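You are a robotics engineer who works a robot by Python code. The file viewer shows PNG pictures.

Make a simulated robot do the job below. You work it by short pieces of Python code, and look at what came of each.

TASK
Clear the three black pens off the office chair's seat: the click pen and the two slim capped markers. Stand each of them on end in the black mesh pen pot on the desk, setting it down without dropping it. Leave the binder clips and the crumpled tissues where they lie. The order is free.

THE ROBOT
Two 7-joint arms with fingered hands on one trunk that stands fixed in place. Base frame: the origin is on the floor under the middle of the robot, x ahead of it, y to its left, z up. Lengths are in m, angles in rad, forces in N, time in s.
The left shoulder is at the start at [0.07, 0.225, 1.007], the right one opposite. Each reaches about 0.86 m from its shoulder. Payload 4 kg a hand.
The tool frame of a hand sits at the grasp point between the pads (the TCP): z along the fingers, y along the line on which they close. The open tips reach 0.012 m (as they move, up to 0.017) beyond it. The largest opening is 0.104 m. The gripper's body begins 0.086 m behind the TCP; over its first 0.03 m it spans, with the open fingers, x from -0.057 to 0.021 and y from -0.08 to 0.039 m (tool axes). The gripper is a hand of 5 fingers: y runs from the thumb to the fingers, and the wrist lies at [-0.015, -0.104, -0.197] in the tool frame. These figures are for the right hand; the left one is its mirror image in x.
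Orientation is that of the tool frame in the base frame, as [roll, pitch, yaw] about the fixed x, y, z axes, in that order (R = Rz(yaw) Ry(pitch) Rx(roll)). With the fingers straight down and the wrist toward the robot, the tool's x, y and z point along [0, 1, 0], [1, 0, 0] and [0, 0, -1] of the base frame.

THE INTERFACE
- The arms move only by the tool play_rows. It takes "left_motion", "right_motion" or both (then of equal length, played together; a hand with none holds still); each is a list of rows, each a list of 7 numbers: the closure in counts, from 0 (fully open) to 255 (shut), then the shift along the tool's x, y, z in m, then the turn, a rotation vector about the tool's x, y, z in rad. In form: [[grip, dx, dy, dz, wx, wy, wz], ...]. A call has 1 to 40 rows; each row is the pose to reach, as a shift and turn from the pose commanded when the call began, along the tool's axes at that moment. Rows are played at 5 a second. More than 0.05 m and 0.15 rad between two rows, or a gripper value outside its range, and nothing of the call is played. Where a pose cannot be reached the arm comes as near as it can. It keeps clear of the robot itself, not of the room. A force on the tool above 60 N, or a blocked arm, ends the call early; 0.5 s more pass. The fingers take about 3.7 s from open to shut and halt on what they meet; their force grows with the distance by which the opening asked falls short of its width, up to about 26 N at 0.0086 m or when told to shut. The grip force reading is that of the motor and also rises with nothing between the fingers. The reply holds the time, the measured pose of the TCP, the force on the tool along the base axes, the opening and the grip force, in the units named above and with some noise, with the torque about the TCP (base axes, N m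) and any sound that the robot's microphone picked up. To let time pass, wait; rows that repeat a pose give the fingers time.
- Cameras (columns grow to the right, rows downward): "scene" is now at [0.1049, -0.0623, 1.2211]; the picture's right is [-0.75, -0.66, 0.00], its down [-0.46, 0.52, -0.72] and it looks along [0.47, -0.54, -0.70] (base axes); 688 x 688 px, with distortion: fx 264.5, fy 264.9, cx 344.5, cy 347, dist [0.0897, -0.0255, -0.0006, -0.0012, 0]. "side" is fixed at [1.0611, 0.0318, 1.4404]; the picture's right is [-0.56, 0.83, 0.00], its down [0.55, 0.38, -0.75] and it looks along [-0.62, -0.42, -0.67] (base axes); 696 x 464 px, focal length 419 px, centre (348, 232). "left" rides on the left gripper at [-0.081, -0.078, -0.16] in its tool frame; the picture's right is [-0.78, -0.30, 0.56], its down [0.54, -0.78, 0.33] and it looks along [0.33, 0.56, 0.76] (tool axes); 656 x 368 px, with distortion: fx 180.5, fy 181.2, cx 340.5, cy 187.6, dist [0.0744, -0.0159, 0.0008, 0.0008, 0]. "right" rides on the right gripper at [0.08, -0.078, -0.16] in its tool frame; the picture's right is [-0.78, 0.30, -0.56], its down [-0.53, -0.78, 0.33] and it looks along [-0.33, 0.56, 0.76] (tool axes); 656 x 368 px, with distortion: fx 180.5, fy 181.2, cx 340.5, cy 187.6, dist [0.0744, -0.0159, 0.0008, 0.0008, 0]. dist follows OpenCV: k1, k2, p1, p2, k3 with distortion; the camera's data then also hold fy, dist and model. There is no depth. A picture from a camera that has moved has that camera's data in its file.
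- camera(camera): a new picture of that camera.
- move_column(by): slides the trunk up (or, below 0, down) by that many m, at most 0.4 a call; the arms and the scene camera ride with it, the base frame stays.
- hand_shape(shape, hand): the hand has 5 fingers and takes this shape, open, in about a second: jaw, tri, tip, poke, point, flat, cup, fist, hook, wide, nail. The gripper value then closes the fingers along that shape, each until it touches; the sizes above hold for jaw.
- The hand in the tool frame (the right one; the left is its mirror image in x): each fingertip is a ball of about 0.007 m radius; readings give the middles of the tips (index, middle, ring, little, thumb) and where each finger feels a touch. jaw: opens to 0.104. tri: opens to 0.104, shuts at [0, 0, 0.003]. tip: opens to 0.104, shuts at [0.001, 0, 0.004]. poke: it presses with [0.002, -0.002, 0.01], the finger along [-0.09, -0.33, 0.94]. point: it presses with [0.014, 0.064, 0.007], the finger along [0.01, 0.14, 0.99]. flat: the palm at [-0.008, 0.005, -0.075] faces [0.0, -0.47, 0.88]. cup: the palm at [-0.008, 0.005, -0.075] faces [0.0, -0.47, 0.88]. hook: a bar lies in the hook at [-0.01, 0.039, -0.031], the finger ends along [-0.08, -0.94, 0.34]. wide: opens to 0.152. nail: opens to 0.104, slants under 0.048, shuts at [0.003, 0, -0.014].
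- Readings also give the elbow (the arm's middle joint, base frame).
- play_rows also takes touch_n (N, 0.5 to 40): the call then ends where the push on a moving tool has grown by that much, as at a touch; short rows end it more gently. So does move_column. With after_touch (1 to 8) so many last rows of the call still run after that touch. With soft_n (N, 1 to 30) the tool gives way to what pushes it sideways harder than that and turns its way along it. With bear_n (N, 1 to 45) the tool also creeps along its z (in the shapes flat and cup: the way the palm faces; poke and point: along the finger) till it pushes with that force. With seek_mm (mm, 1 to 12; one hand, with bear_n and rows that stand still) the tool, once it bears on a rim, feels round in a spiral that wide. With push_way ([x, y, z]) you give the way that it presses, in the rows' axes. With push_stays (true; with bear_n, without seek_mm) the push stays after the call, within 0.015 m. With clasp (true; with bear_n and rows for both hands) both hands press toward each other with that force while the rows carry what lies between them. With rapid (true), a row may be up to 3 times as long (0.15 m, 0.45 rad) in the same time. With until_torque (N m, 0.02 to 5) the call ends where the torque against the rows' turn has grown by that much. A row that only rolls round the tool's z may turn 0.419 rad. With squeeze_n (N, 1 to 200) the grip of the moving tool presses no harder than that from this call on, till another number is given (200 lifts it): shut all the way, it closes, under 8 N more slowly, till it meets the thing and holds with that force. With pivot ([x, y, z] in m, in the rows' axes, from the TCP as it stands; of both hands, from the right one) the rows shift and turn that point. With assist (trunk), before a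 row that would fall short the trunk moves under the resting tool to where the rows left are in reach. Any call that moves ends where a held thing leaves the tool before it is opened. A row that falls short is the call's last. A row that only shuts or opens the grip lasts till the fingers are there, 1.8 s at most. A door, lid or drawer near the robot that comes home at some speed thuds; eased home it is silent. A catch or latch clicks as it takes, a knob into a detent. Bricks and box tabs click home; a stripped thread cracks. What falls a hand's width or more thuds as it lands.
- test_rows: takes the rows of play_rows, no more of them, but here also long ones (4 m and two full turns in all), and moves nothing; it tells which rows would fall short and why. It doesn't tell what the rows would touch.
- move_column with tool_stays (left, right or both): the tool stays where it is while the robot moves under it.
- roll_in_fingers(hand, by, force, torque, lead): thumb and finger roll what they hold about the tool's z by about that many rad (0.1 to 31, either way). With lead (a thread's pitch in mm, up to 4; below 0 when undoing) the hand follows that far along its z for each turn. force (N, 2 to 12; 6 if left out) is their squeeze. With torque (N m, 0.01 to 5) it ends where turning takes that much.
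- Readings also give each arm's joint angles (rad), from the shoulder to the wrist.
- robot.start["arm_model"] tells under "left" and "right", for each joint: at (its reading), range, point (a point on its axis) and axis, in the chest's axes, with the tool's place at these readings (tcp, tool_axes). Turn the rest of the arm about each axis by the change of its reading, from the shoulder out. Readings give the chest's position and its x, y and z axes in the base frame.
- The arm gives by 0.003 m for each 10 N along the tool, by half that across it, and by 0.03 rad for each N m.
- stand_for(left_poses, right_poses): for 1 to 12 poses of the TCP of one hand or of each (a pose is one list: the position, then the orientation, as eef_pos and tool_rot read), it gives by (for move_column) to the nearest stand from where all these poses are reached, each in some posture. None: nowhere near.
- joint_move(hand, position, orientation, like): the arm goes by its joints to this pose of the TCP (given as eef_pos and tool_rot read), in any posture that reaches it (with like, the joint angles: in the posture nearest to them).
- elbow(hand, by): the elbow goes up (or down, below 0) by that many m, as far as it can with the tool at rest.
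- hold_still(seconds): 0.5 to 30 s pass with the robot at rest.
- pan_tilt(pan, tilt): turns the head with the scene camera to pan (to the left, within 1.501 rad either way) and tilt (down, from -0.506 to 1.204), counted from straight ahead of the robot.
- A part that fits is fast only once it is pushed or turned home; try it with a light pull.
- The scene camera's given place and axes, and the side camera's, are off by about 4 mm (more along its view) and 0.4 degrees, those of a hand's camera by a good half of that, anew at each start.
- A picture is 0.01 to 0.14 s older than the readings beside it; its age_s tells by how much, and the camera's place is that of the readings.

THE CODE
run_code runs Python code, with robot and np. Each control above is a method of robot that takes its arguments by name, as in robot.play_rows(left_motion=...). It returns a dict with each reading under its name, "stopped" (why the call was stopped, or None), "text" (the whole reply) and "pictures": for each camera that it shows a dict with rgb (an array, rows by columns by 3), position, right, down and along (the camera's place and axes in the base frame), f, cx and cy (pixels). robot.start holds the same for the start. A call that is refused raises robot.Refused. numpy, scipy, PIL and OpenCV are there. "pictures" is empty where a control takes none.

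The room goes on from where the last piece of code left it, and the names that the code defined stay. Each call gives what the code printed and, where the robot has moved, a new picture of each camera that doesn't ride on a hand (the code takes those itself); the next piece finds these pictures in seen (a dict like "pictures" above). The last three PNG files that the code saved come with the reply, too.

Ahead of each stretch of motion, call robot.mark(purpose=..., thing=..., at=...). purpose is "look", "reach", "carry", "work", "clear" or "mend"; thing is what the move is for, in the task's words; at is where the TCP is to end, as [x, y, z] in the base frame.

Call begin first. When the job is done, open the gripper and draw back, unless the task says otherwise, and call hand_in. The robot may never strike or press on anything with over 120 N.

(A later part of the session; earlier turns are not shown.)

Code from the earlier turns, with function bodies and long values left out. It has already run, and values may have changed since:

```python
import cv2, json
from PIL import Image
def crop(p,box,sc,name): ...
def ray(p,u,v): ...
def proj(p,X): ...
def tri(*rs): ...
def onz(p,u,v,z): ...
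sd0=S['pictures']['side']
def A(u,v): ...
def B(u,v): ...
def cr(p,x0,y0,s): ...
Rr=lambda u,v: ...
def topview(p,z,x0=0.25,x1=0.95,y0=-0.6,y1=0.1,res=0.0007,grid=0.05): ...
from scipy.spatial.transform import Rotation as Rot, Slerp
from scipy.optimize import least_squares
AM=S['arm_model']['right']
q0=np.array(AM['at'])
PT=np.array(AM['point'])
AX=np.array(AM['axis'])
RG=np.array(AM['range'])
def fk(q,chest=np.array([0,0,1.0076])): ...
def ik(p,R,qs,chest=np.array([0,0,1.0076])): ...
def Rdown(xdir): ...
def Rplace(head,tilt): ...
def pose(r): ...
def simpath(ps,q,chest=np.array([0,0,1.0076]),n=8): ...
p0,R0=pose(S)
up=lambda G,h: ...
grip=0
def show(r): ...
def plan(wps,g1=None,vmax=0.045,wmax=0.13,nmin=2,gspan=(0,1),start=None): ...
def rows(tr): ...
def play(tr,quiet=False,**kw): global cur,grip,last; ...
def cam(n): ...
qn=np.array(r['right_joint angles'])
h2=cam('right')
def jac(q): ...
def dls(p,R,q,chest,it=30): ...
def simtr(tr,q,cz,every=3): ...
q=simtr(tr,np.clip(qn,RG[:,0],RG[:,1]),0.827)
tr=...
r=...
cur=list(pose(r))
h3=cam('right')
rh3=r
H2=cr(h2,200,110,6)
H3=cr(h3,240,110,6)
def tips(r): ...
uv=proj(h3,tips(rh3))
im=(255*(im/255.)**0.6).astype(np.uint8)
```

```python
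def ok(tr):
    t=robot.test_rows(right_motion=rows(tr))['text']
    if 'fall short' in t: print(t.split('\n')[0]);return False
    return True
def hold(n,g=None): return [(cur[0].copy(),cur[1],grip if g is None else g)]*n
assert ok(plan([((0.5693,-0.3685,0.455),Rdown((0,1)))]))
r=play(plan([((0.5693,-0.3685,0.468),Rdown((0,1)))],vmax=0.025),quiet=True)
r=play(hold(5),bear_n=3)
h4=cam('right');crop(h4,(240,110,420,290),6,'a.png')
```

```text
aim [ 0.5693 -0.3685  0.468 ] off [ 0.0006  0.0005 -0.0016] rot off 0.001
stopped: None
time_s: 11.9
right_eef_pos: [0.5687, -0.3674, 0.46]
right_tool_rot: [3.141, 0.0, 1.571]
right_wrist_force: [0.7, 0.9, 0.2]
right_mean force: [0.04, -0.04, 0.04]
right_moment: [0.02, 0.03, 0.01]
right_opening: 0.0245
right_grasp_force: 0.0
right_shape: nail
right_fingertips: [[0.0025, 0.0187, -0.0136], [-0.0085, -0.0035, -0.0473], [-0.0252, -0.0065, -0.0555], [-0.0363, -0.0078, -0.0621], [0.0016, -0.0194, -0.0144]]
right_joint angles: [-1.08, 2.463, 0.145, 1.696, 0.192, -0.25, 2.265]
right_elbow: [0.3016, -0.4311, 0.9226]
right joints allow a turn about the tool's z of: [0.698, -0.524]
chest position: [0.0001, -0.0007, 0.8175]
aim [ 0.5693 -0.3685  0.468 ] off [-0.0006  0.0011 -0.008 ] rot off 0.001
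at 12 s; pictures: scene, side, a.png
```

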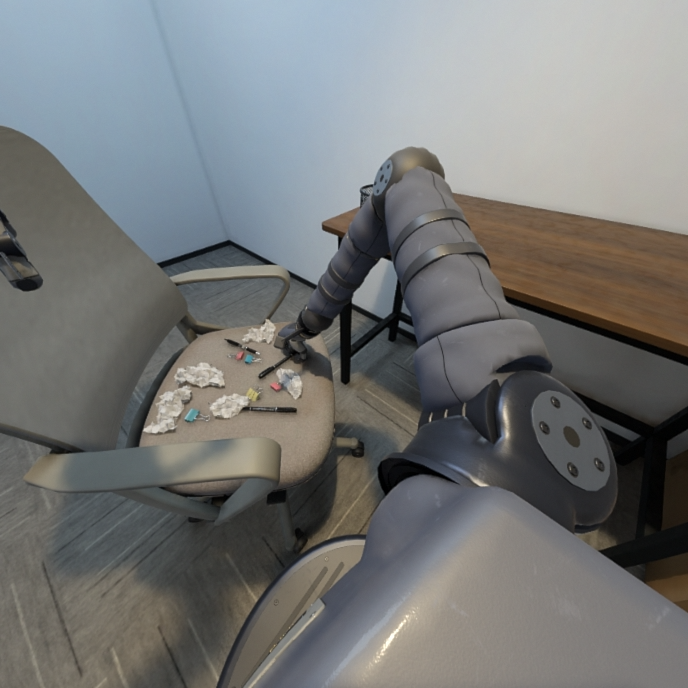

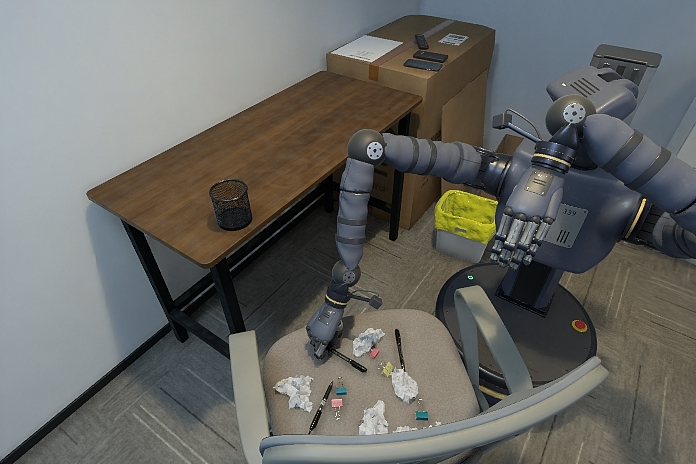

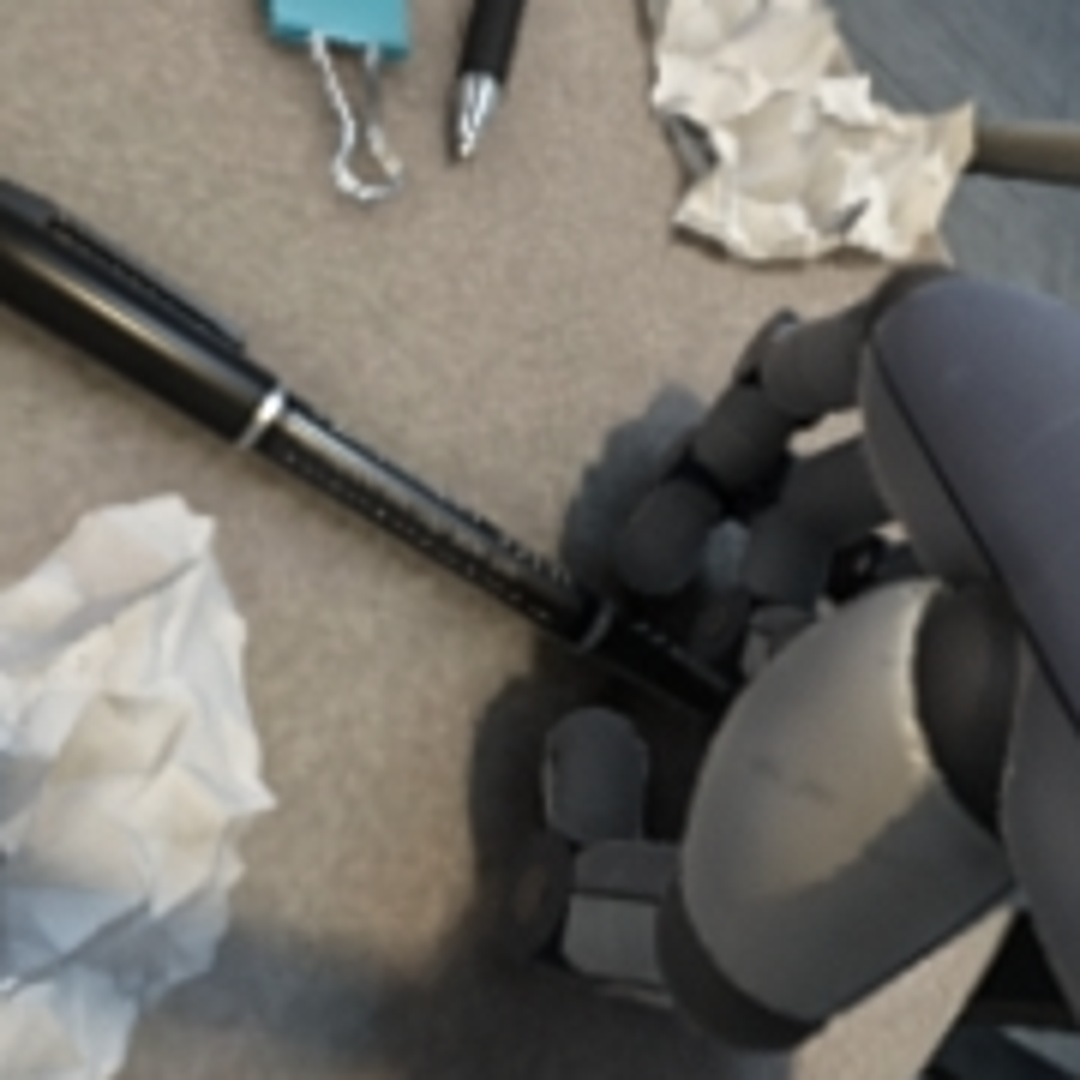

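```python
r=play(hold(4),bear_n=3)
h4=cam('right');crop(h4,(240,110,420,290),6,'a.png')
```

```text
stopped: None
time_s: 12.9
right_eef_pos: [0.5693, -0.3676, 0.4569]
right_tool_rot: [3.139, 0.0, 1.57]
right_wrist_force: [-0.6, -0.6, 4.6]
right_mean force: [0.03, -0.3, 1.63]
right_moment: [0.02, 0.04, -0.02]
right_opening: 0.0248
right_grasp_force: 0.1
right_shape: nail
right_fingertips: [[0.0025, 0.0187, -0.0136], [-0.0085, -0.0035, -0.0473], [-0.0252, -0.0065, -0.0555], [-0.0363, -0.0078, -0.0621], [0.0016, -0.0194, -0.0144]]
right_touch: [[0.0059, 0.0146, -0.0081], -, -, -, [0.0013, -0.021, -0.0071]]
right_joint angles: [-1.093, 2.459, 0.155, 1.689, 0.188, -0.255, 2.264]
right_elbow: [0.3091, -0.4315, 0.9214]
right joints allow a turn about the tool's z of: [0.698, -0.349]
chest position: [-0.0002, -0.0005, 0.8176]
aim [ 0.5687 -0.3674  0.46  ] off [ 0.0006 -0.0002 -0.0031] rot off 0.002
at 13 s; pictures: scene, side, a.png
```

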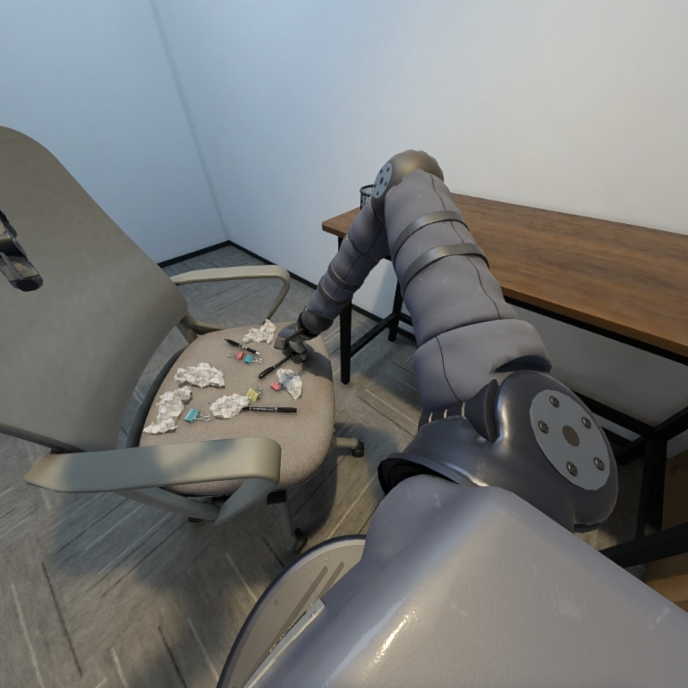

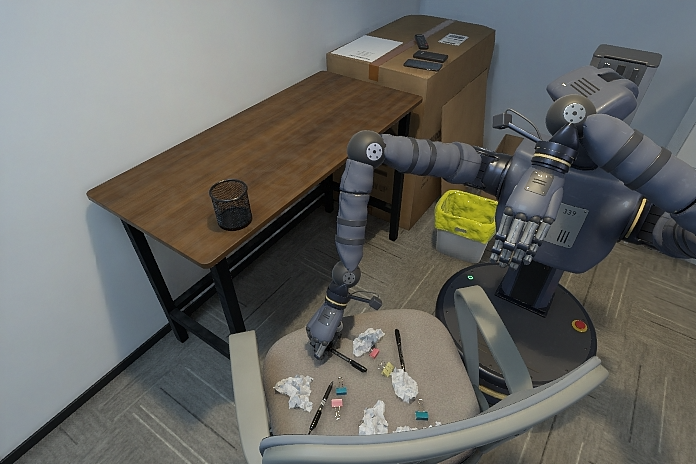

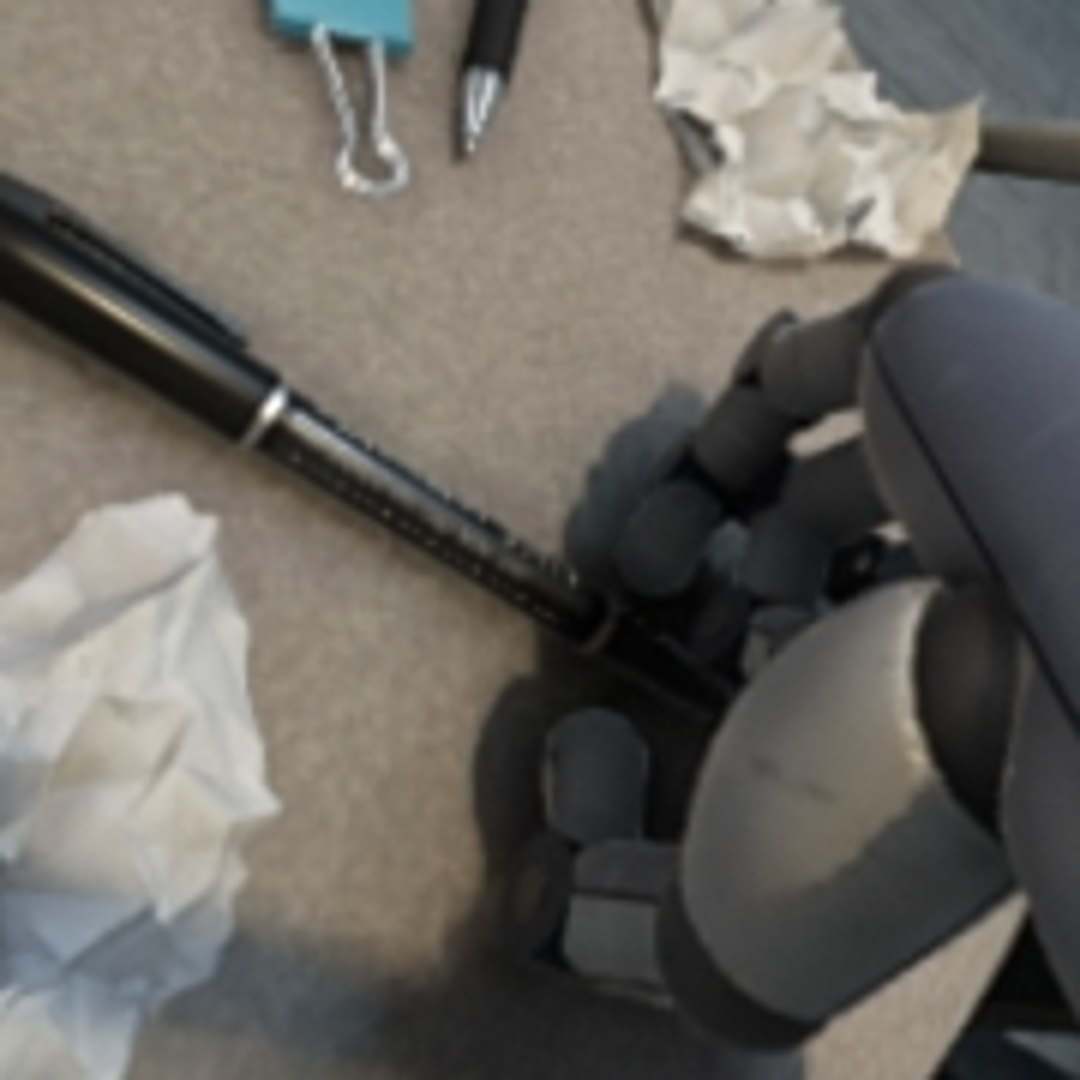

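```python
r=play(hold(2,255),bear_n=3,squeeze_n=5)
def hc(name='a.png',box=(220,110,420,290),g=0.7):
    h=cam('right')
    im=np.array(Image.fromarray(h['rgb']).crop(box).resize(((box[2]-box[0])*5,(box[3]-box[1])*5),Image.BICUBIC))
    Image.fromarray((255*(im/255.)**g).astype(np.uint8)).save(name);return h
h5=hc()
```

```text
stopped: None
time_s: 14.8
right_eef_pos: [0.5688, -0.3686, 0.4575]
right_tool_rot: [3.139, 0.0, 1.57]
right_wrist_force: [-0.3, -1.1, 3.1]
right_mean force: [0.3, -0.51, 2.84]
right_moment: [0.06, -0.03, 0.0]
right_opening: 0.0038
right_grasp_force: 5.0
right_shape: nail
right_fingertips: [[0.0041, 0.0065, -0.0143], [-0.0084, -0.0044, -0.0539], [-0.025, -0.0064, -0.0615], [-0.0366, -0.0079, -0.0673], [0.0029, -0.0121, -0.0155]]
right_touch: [[0.0062, 0.0054, -0.0108], -, -, -, [0.0034, -0.0068, -0.0126]]
right_joint angles: [-1.093, 2.457, 0.154, 1.689, 0.19, -0.253, 2.262]
right_elbow: [0.3091, -0.4315, 0.9214]
right joints allow a turn about the tool's z of: [0.698, -0.349]
chest position: [-0.0002, -0.0005, 0.8176]
aim [ 0.5693 -0.3676  0.4569] off [-0.0005 -0.001   0.0006] rot off 0.000
at 15 s; pictures: scene, side, a.png
```

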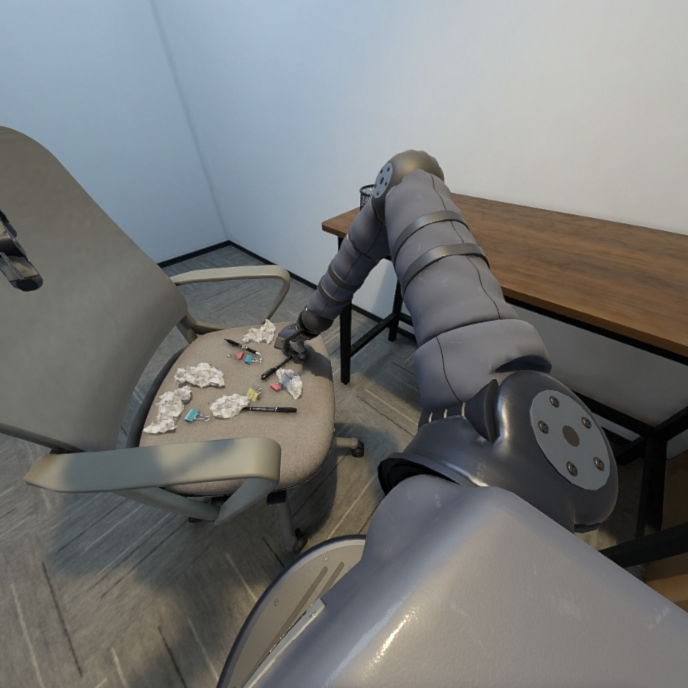

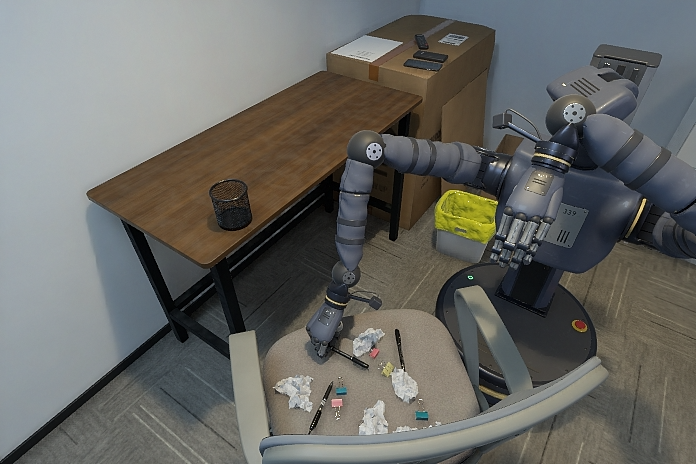

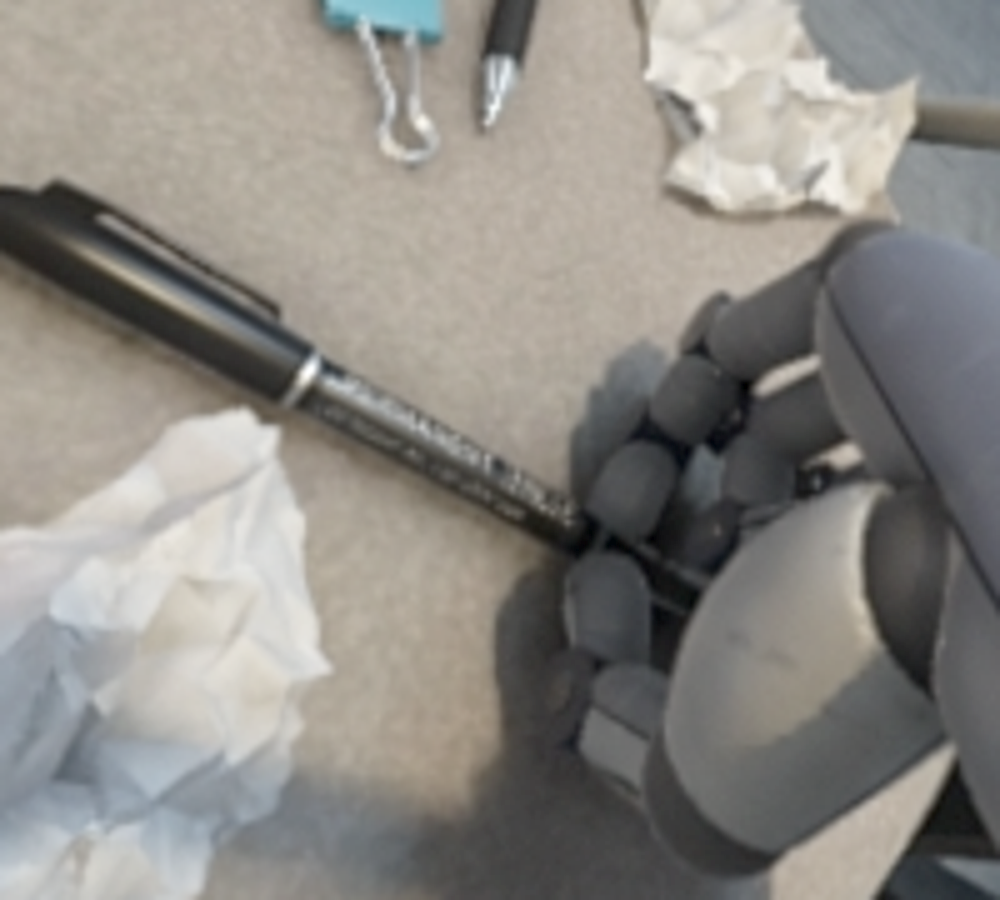

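```python
robot.mark(purpose='carry',thing='slim capped marker (middle of the seat)',at=[0.535,-0.68,0.865])
tr=[(cur[0]+[0,0,d],cur[1],255) for d in (0.006,0.014,0.022,0.031,0.042,0.055)]
r=play(tr)
h6=hc(box=(160,80,420,290))
```

```text
stopped: None
time_s: 16.4
right_eef_pos: [0.5699, -0.3679, 0.5122]
right_tool_rot: [3.139, 0.0, 1.571]
right_wrist_force: [-0.6, -0.5, 0.6]
right_moment: [0.0, 0.01, 0.02]
right_opening: 0.0033
right_grasp_force: 5.0
right_shape: nail
right_fingertips: [[0.0038, 0.0071, -0.0125], [-0.0094, -0.0035, -0.057], [-0.0242, -0.0061, -0.0636], [-0.0369, -0.0058, -0.069], [0.0029, -0.0121, -0.0155]]
right_touch: [[0.0043, 0.0018, -0.0129], -, -, -, [0.0028, -0.0056, -0.0126]]
right_joint angles: [-0.911, 2.52, 0.044, 1.761, 0.279, -0.187, 2.246]
right_elbow: [0.2935, -0.4151, 0.966]
right joints allow a turn about the tool's z of: [1.222, -1.222]
chest position: [0.0, -0.0005, 0.8176]
aim [ 0.5688 -0.3686  0.5125] off [ 0.0011  0.0007 -0.0003] rot off 0.001
at 16 s; pictures: scene, side, a.png
```

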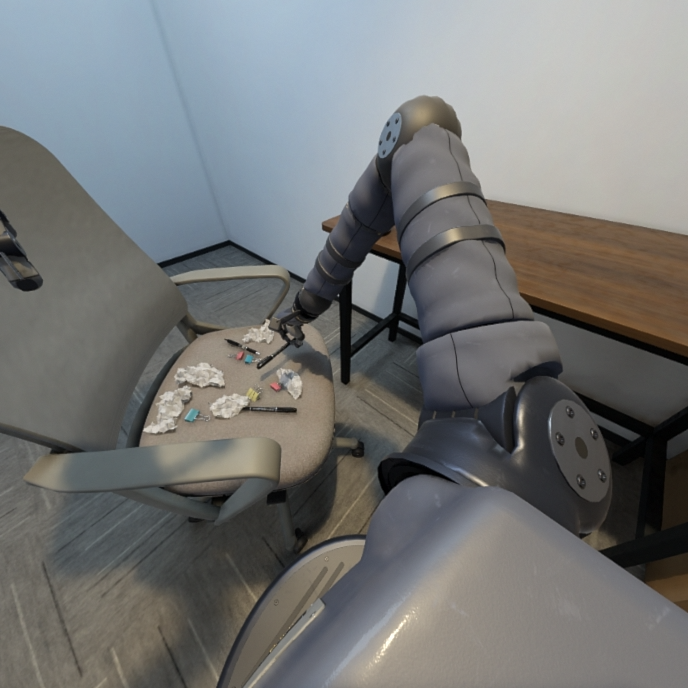

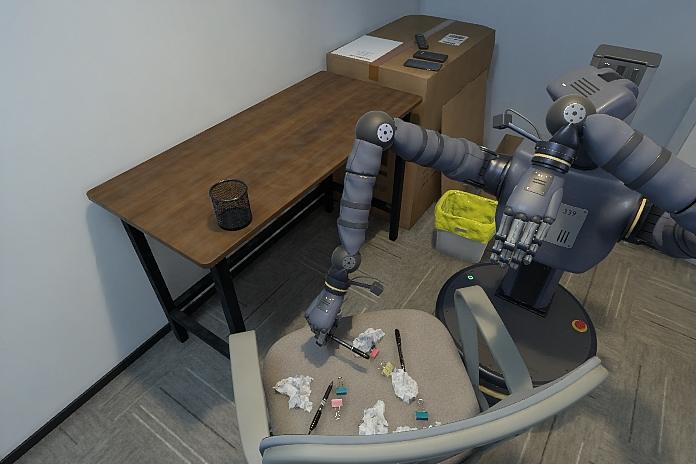

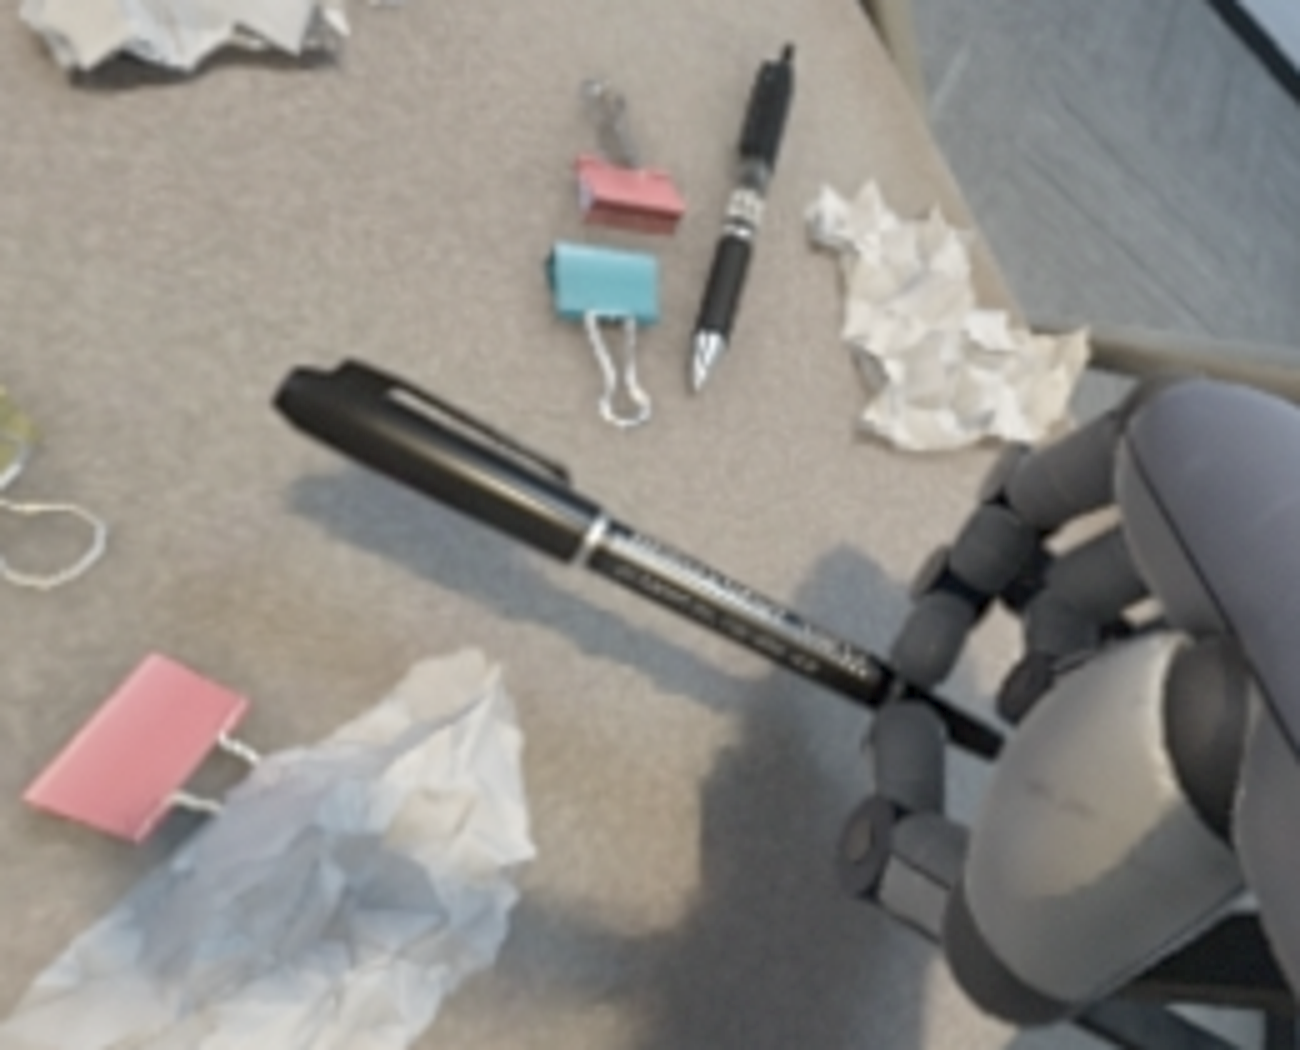

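```python
def totool(r_,X):
    p,R=pose(r_);return R.T@(X-p)
def pen_in_tool(h,r_,pix,dists,x0,y0,s=5,guess=(1,0,0)):
    ft=np.array(r_['right_fingertips']);c=(ft[0]+ft[4])/2+[0,0,0.0015]
    p,R=pose(r_);rs=[cr(h,x0,y0,s)(*a) for a in pix];rs=[(R.T@(o-p),R.T@d) for o,d in rs]
    def f(v):
        u=v[:3]/np.linalg.norm(v[:3])
        return np.r_[np.concatenate([np.cross(c+u*(v[3]+k)-o,d) for (o,d),k in zip(rs,dists)]),np.linalg.norm(v[:3])-1]
    s_=least_squares(f,np.r_[guess,0.005]);u=s_.x[:3]/np.linalg.norm(s_.x[:3])
    return c,u,s_.x[3],np.abs(s_.fun).max()
print(pen_in_tool(h6,r,[(895,688),(590,540),(281,388)],[0,0.0625,0.112],160,80))
crop(seen['side'],(300,310,400,380),10,'a.png');crop(seen['scene'],(235,315,335,385),10,'b.png')
sd6,sc6,r6=seen['side'],seen['scene'],r
for hd in (-45,-60,-75):
    RP=Rplace(np.radians(hd),np.radians(14))
    Rm=Slerp([0,1],Rot.from_matrix([cur[1],RP]))
    tr=plan([((0.56,-0.39,0.68),Rm(.25).as_matrix()),((0.54,-0.5,0.94),Rm(.8).as_matrix()),((0.545,-0.695,0.995),RP)],vmax=0.04,wmax=0.11)
    print(hd,len(tr),ok(tr),ok(tr+plan([((0.545,-0.70,0.85),RP)],start=list(tr[-1][:2]))))
```

```text
(array([ 0.0033, -0.0025, -0.0125]), array([ 0.9964, -0.0687,  0.05  ]), np.float64(0.00416856667194285), np.float64(0.0005304329110676007))
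-45 20 True True
-60 19 True True
-75 19 True True
at 16 s; pictures: scene, side, a.png, b.png
```

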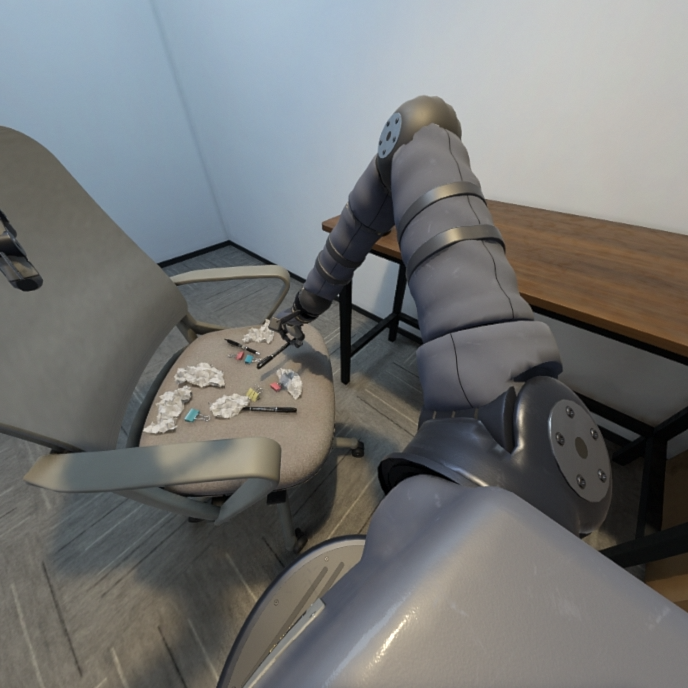

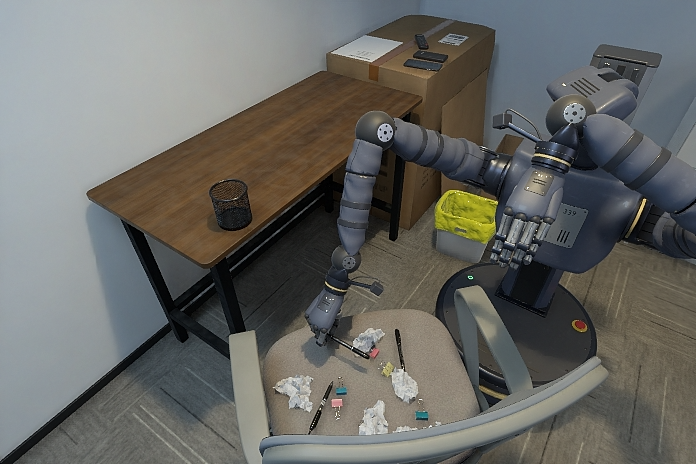

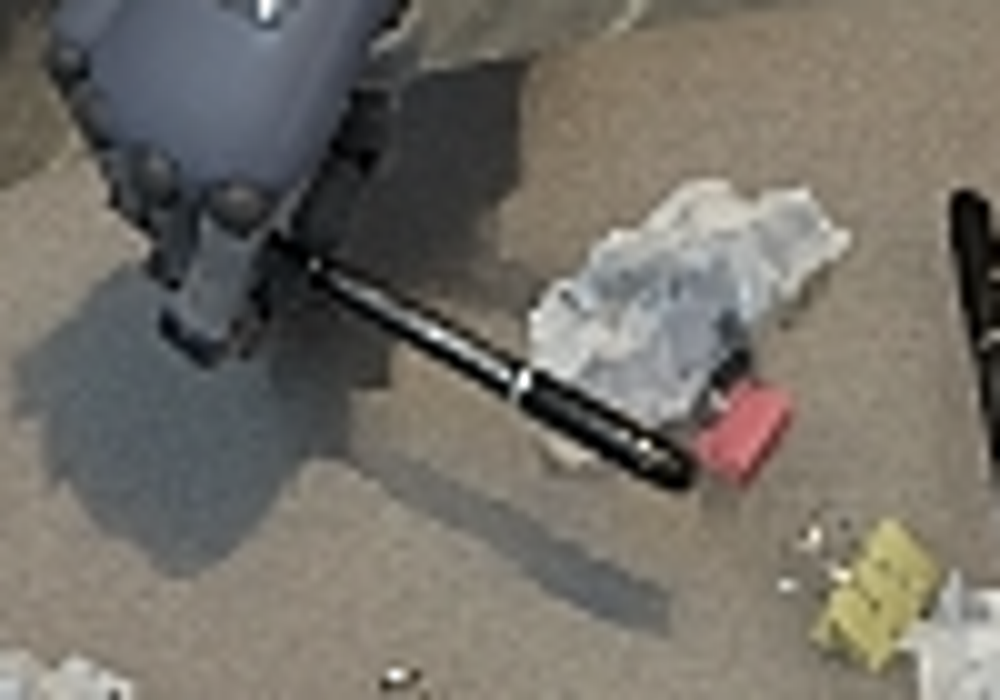

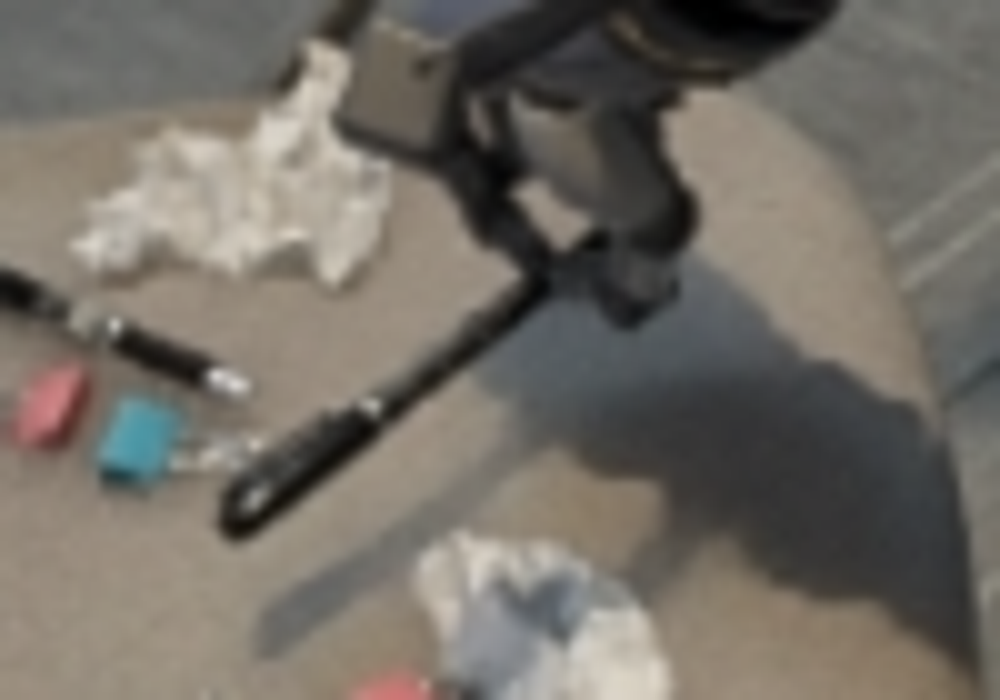

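```python
end1=np.array([0.119,-0.0105,-0.0067])
RP=Rplace(np.radians(-65),np.radians(16))
Rm=Slerp([0,1],Rot.from_matrix([cur[1],RP]))
ph=np.array([0.532,-0.675,0.868])-RP@end1;print(ph)
tr=plan([((0.56,-0.39,0.68),Rm(.25).as_matrix()),((0.55,-0.52,0.94),Rm(.8).as_matrix()),(ph,RP)],vmax=0.04,wmax=0.11)
for p,R,g in tr: print(np.round(p,3),np.round(p+R@end1,3),np.round(p+R@[.08,-.078,-.16],3))
assert ok(tr)
r=play(tr)
h7=hc(box=(120,40,420,290));r7=r
crop(h7,(0,0,656,368),2,'b.png')
```

```text
[ 0.5581 -0.7061  0.9805]
[ 0.568 -0.369  0.525] [ 0.557 -0.25   0.529] [ 0.489 -0.286  0.682]
[ 0.567 -0.37   0.552] [ 0.554 -0.251  0.55 ] [ 0.484 -0.281  0.705]
[ 0.564 -0.375  0.591] [ 0.549 -0.256  0.581] [ 0.478 -0.277  0.736]
[ 0.562 -0.381  0.63 ] [ 0.545 -0.264  0.611] [ 0.471 -0.274  0.766]
[ 0.561 -0.388  0.668] [ 0.541 -0.273  0.64 ] [ 0.465 -0.273  0.794]
[ 0.559 -0.396  0.707] [ 0.537 -0.285  0.668] [ 0.458 -0.274  0.82 ]
[ 0.557 -0.406  0.745] [ 0.533 -0.3    0.696] [ 0.451 -0.277  0.845]
[ 0.556 -0.419  0.782] [ 0.53  -0.318  0.724] [ 0.444 -0.284  0.869]
[ 0.554 -0.433  0.819] [ 0.527 -0.338  0.751] [ 0.437 -0.294  0.891]
[ 0.553 -0.45   0.855] [ 0.525 -0.363  0.777] [ 0.43  -0.308  0.911]
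[ 0.551 -0.469  0.889] [ 0.523 -0.391  0.803] [ 0.424 -0.327  0.928]
[ 0.55  -0.494  0.92 ] [ 0.522 -0.425  0.826] [ 0.418 -0.352  0.943]
[ 0.55  -0.525  0.943] [ 0.521 -0.467  0.842] [ 0.414 -0.386  0.949]
[ 0.551 -0.562  0.957] [ 0.523 -0.511  0.853] [ 0.412 -0.425  0.952]
[ 0.552 -0.6    0.968] [ 0.525 -0.556  0.86 ] [ 0.411 -0.466  0.953]
[ 0.554 -0.638  0.975] [ 0.527 -0.6    0.865] [ 0.411 -0.508  0.953]
[ 0.556 -0.676  0.98 ] [ 0.53  -0.642  0.868] [ 0.412 -0.548  0.951]
[ 0.558 -0.699  0.98 ] [ 0.531 -0.667  0.868] [ 0.413 -0.572  0.949]
[ 0.558 -0.706  0.981] [ 0.532 -0.675  0.868] [ 0.413 -0.58   0.948]
stopped: None
time_s: 20.7
right_eef_pos: [0.5592, -0.7048, 0.98]
right_tool_rot: [-3.129, 1.286, 2.018]
right_wrist_force: [0.5, 0.0, 0.0]
right_moment: [0.04, 0.02, 0.01]
right_opening: 0.0038
right_grasp_force: 4.9
right_shape: nail
right_fingertips: [[0.0034, 0.007, -0.0139], [-0.0094, -0.0035, -0.057], [-0.0251, -0.0056, -0.0641], [-0.038, -0.0057, -0.0697], [0.0029, -0.0121, -0.0155]]
right_touch: [[0.0031, 0.002, -0.0121], -, -, -, [0.0027, -0.0072, -0.0126]]
right_joint angles: [-0.017, 2.086, 0.103, 1.316, 1.442, -0.515, -0.78]
right_elbow: [0.0908, -0.5111, 0.9796]
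right joints allow a turn about the tool's z of: [0.0, -2.269]
chest position: [-0.0003, -0.0, 0.8168]
aim [ 0.5581 -0.7061  0.9805] off [ 0.0011  0.0013 -0.0005] rot off 0.007
at 21 s; pictures: scene, side, a.png, b.png
```

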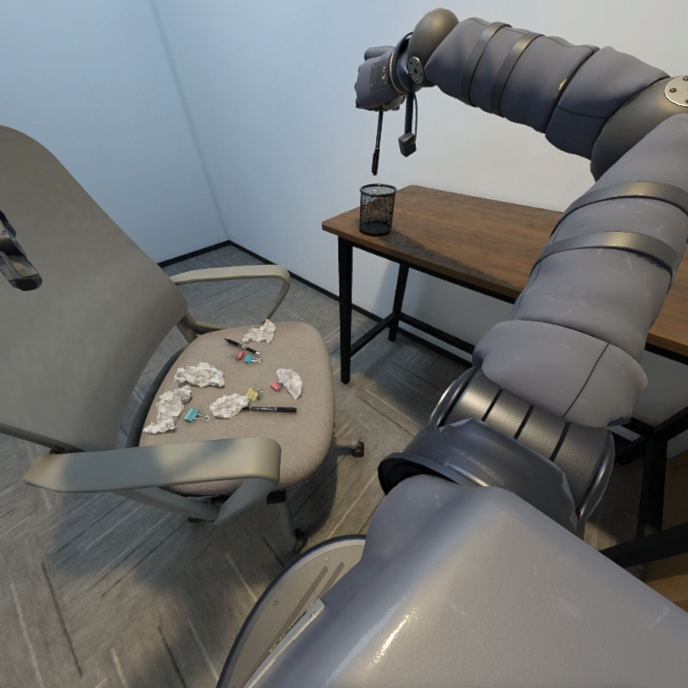

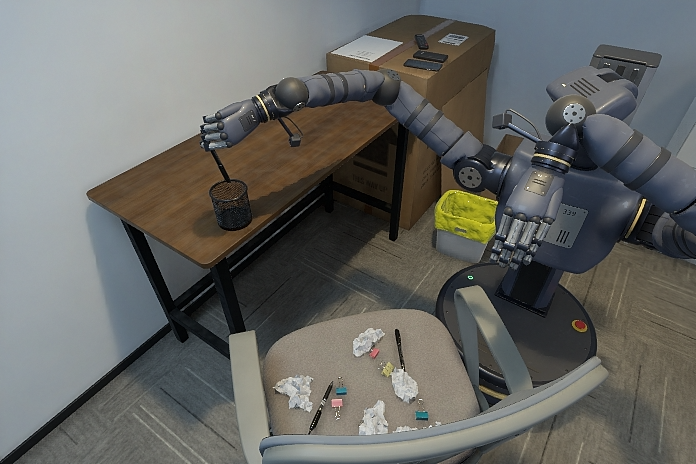

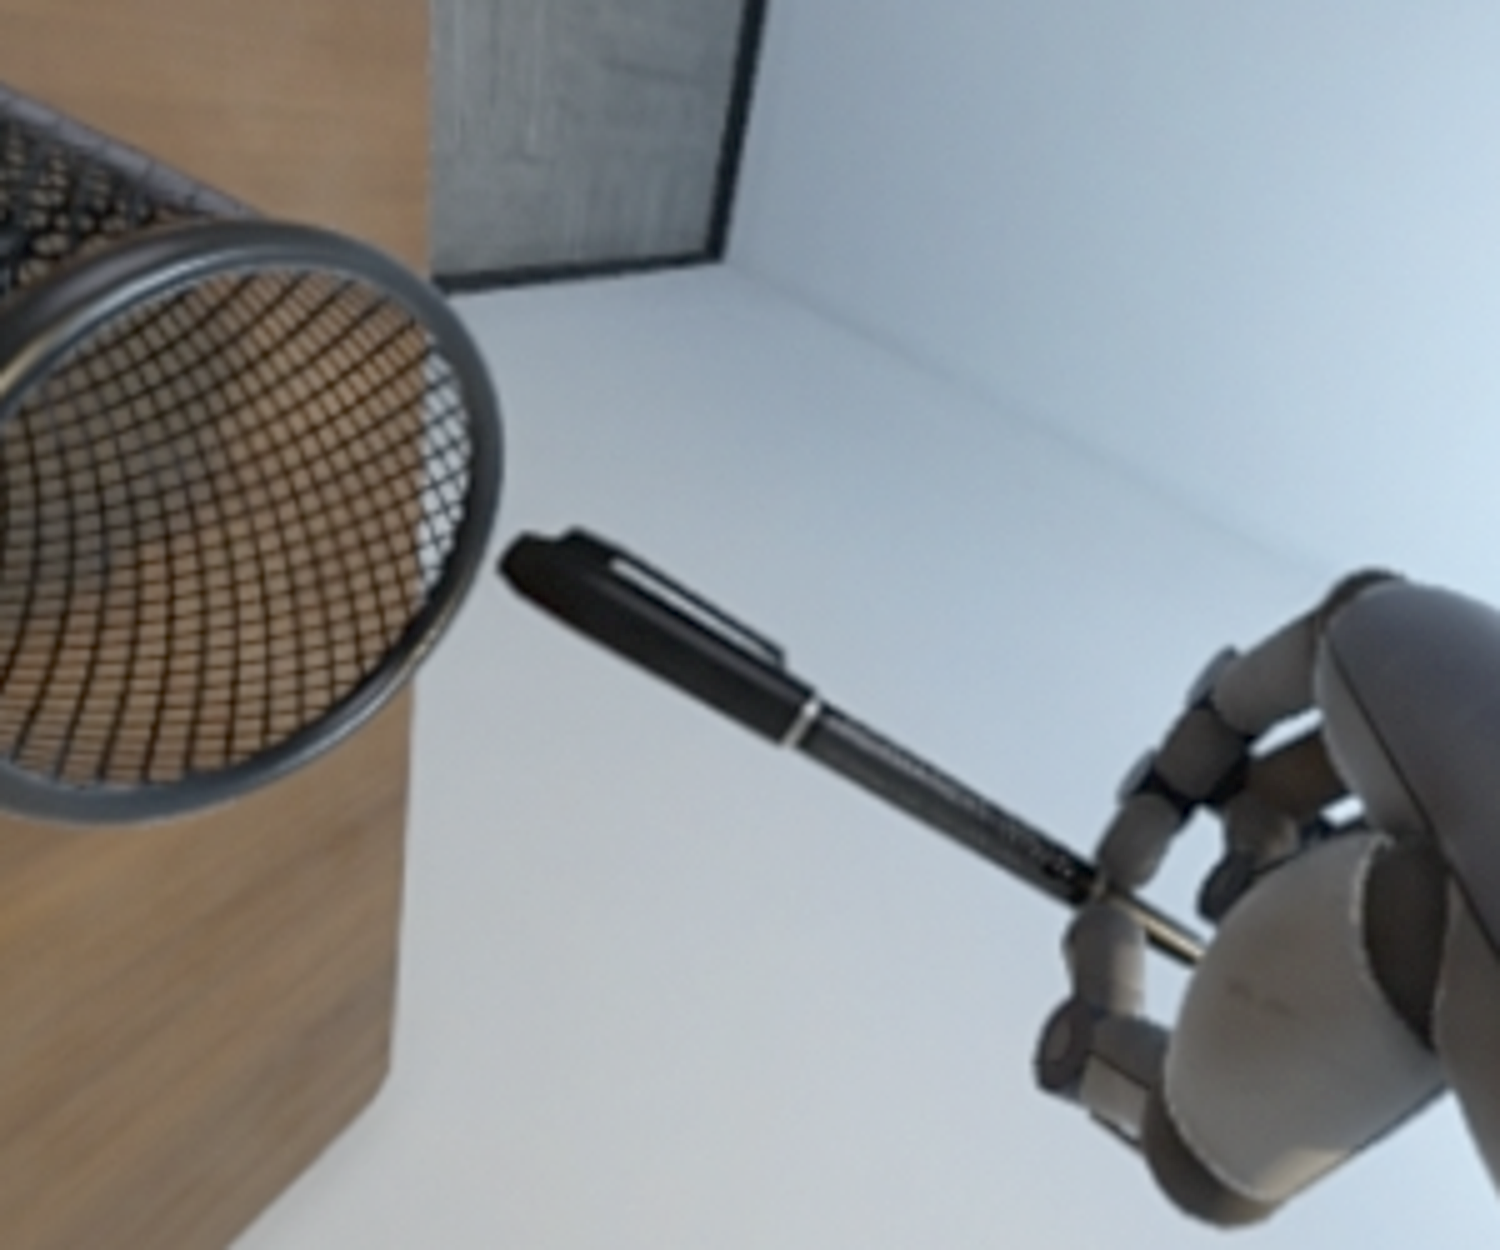

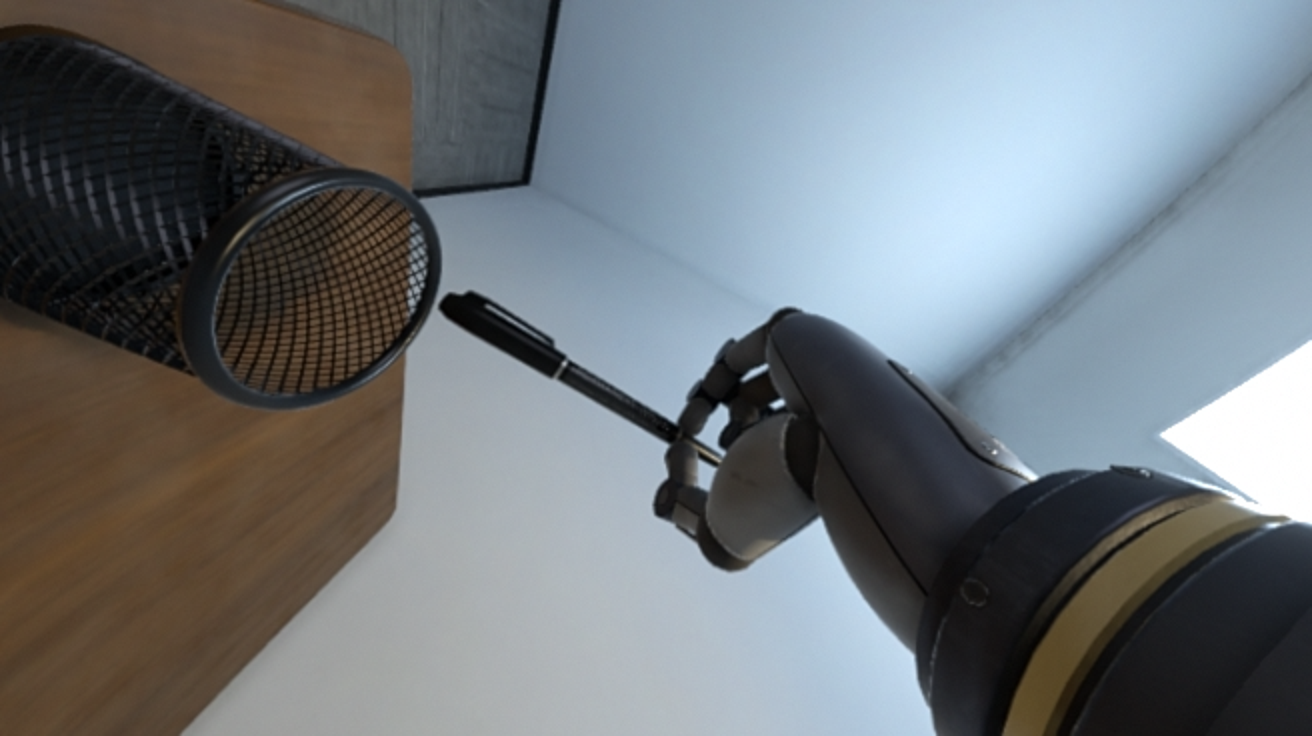

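```python
H7=cr(h7,0,0,2)
rimpx=[(345,178),(400,195),(430,240),(432,285),(405,340),(350,383),(285,402),(230,388),(202,345),(200,295),(225,240),(280,195)]
for z in (0.83,0.835,0.84,0.845):
    Q=np.array([o+d*(z-o[2])/d[2] for o,d in [H7(*a) for a in rimpx]])
    s_=least_squares(lambda v:np.linalg.norm(Q[:,:2]-v[:2],axis=1)-v[2],[.53,-.68,.04]);print(z,s_.x,np.abs(s_.fun).max())
c,u,k,e=pen_in_tool(h7,r7,[(1097,890),(803,723),(506,552)],[0,0.0625,0.112],120,40);print(c,u,k,e)
end1=c+u*(k+.112);p,R=pose(r7);E=p+R@end1;print(end1,E,R@u)
sd7,sc7=seen['side'],seen['scene']
def overlay(pic,box,s,name,circles=(),pts=()):
    im=np.array(Image.fromarray(pic['rgb']).crop(box).resize(((box[2]-box[0])*s,(box[3]-box[1])*s),Image.BICUBIC))
    im=(255*(im/255.)**0.7).astype(np.uint8)
    a=np.linspace(0,2*np.pi,24)
    P=[np.array(c)+rr*np.array([np.cos(t),np.sin(t),0]) for c,rr in circles for t in a]+list(pts)
    if P:
        for q in proj(pic,np.array(P)): cv2.circle(im,tuple(int(v) for v in (q-box[:2]+.5)*s),3,(255,0,0),-1)
    Image.fromarray(im).save(name)
cs=[((0.534,-0.679,0.837),0.043),((0.534,-0.679,0.74),0.041)]
overlay(sd7,(180,120,280,240),9,'a.png',cs,[E,p+R@c])
overlay(sc7,(330,110,430,245),8,'b.png',cs,[E,p+R@c])
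overlay(h7,(0,0,300,230),4,'c.png',cs,[E,p+R@c])
```

```text
0.83 [ 0.5403 -0.6882  0.0456] 0.0007974094792436853
0.835 [ 0.5349 -0.6835  0.0437] 0.0007632158489230059
0.84 [ 0.5295 -0.6789  0.0417] 0.0007290222359536414
0.845 [ 0.5241 -0.6742  0.0398] 0.000694826411717496
[ 0.0032 -0.0025 -0.0132] [ 0.9992 -0.0232  0.0328] 0.004894230283830955 0.0006422952811367469
[ 0.1199 -0.0053 -0.0094] [ 0.5361 -0.6685  0.8675] [-0.1293  0.2148 -0.9681]
at 21 s; pictures: a.png, b.png, c.png
```

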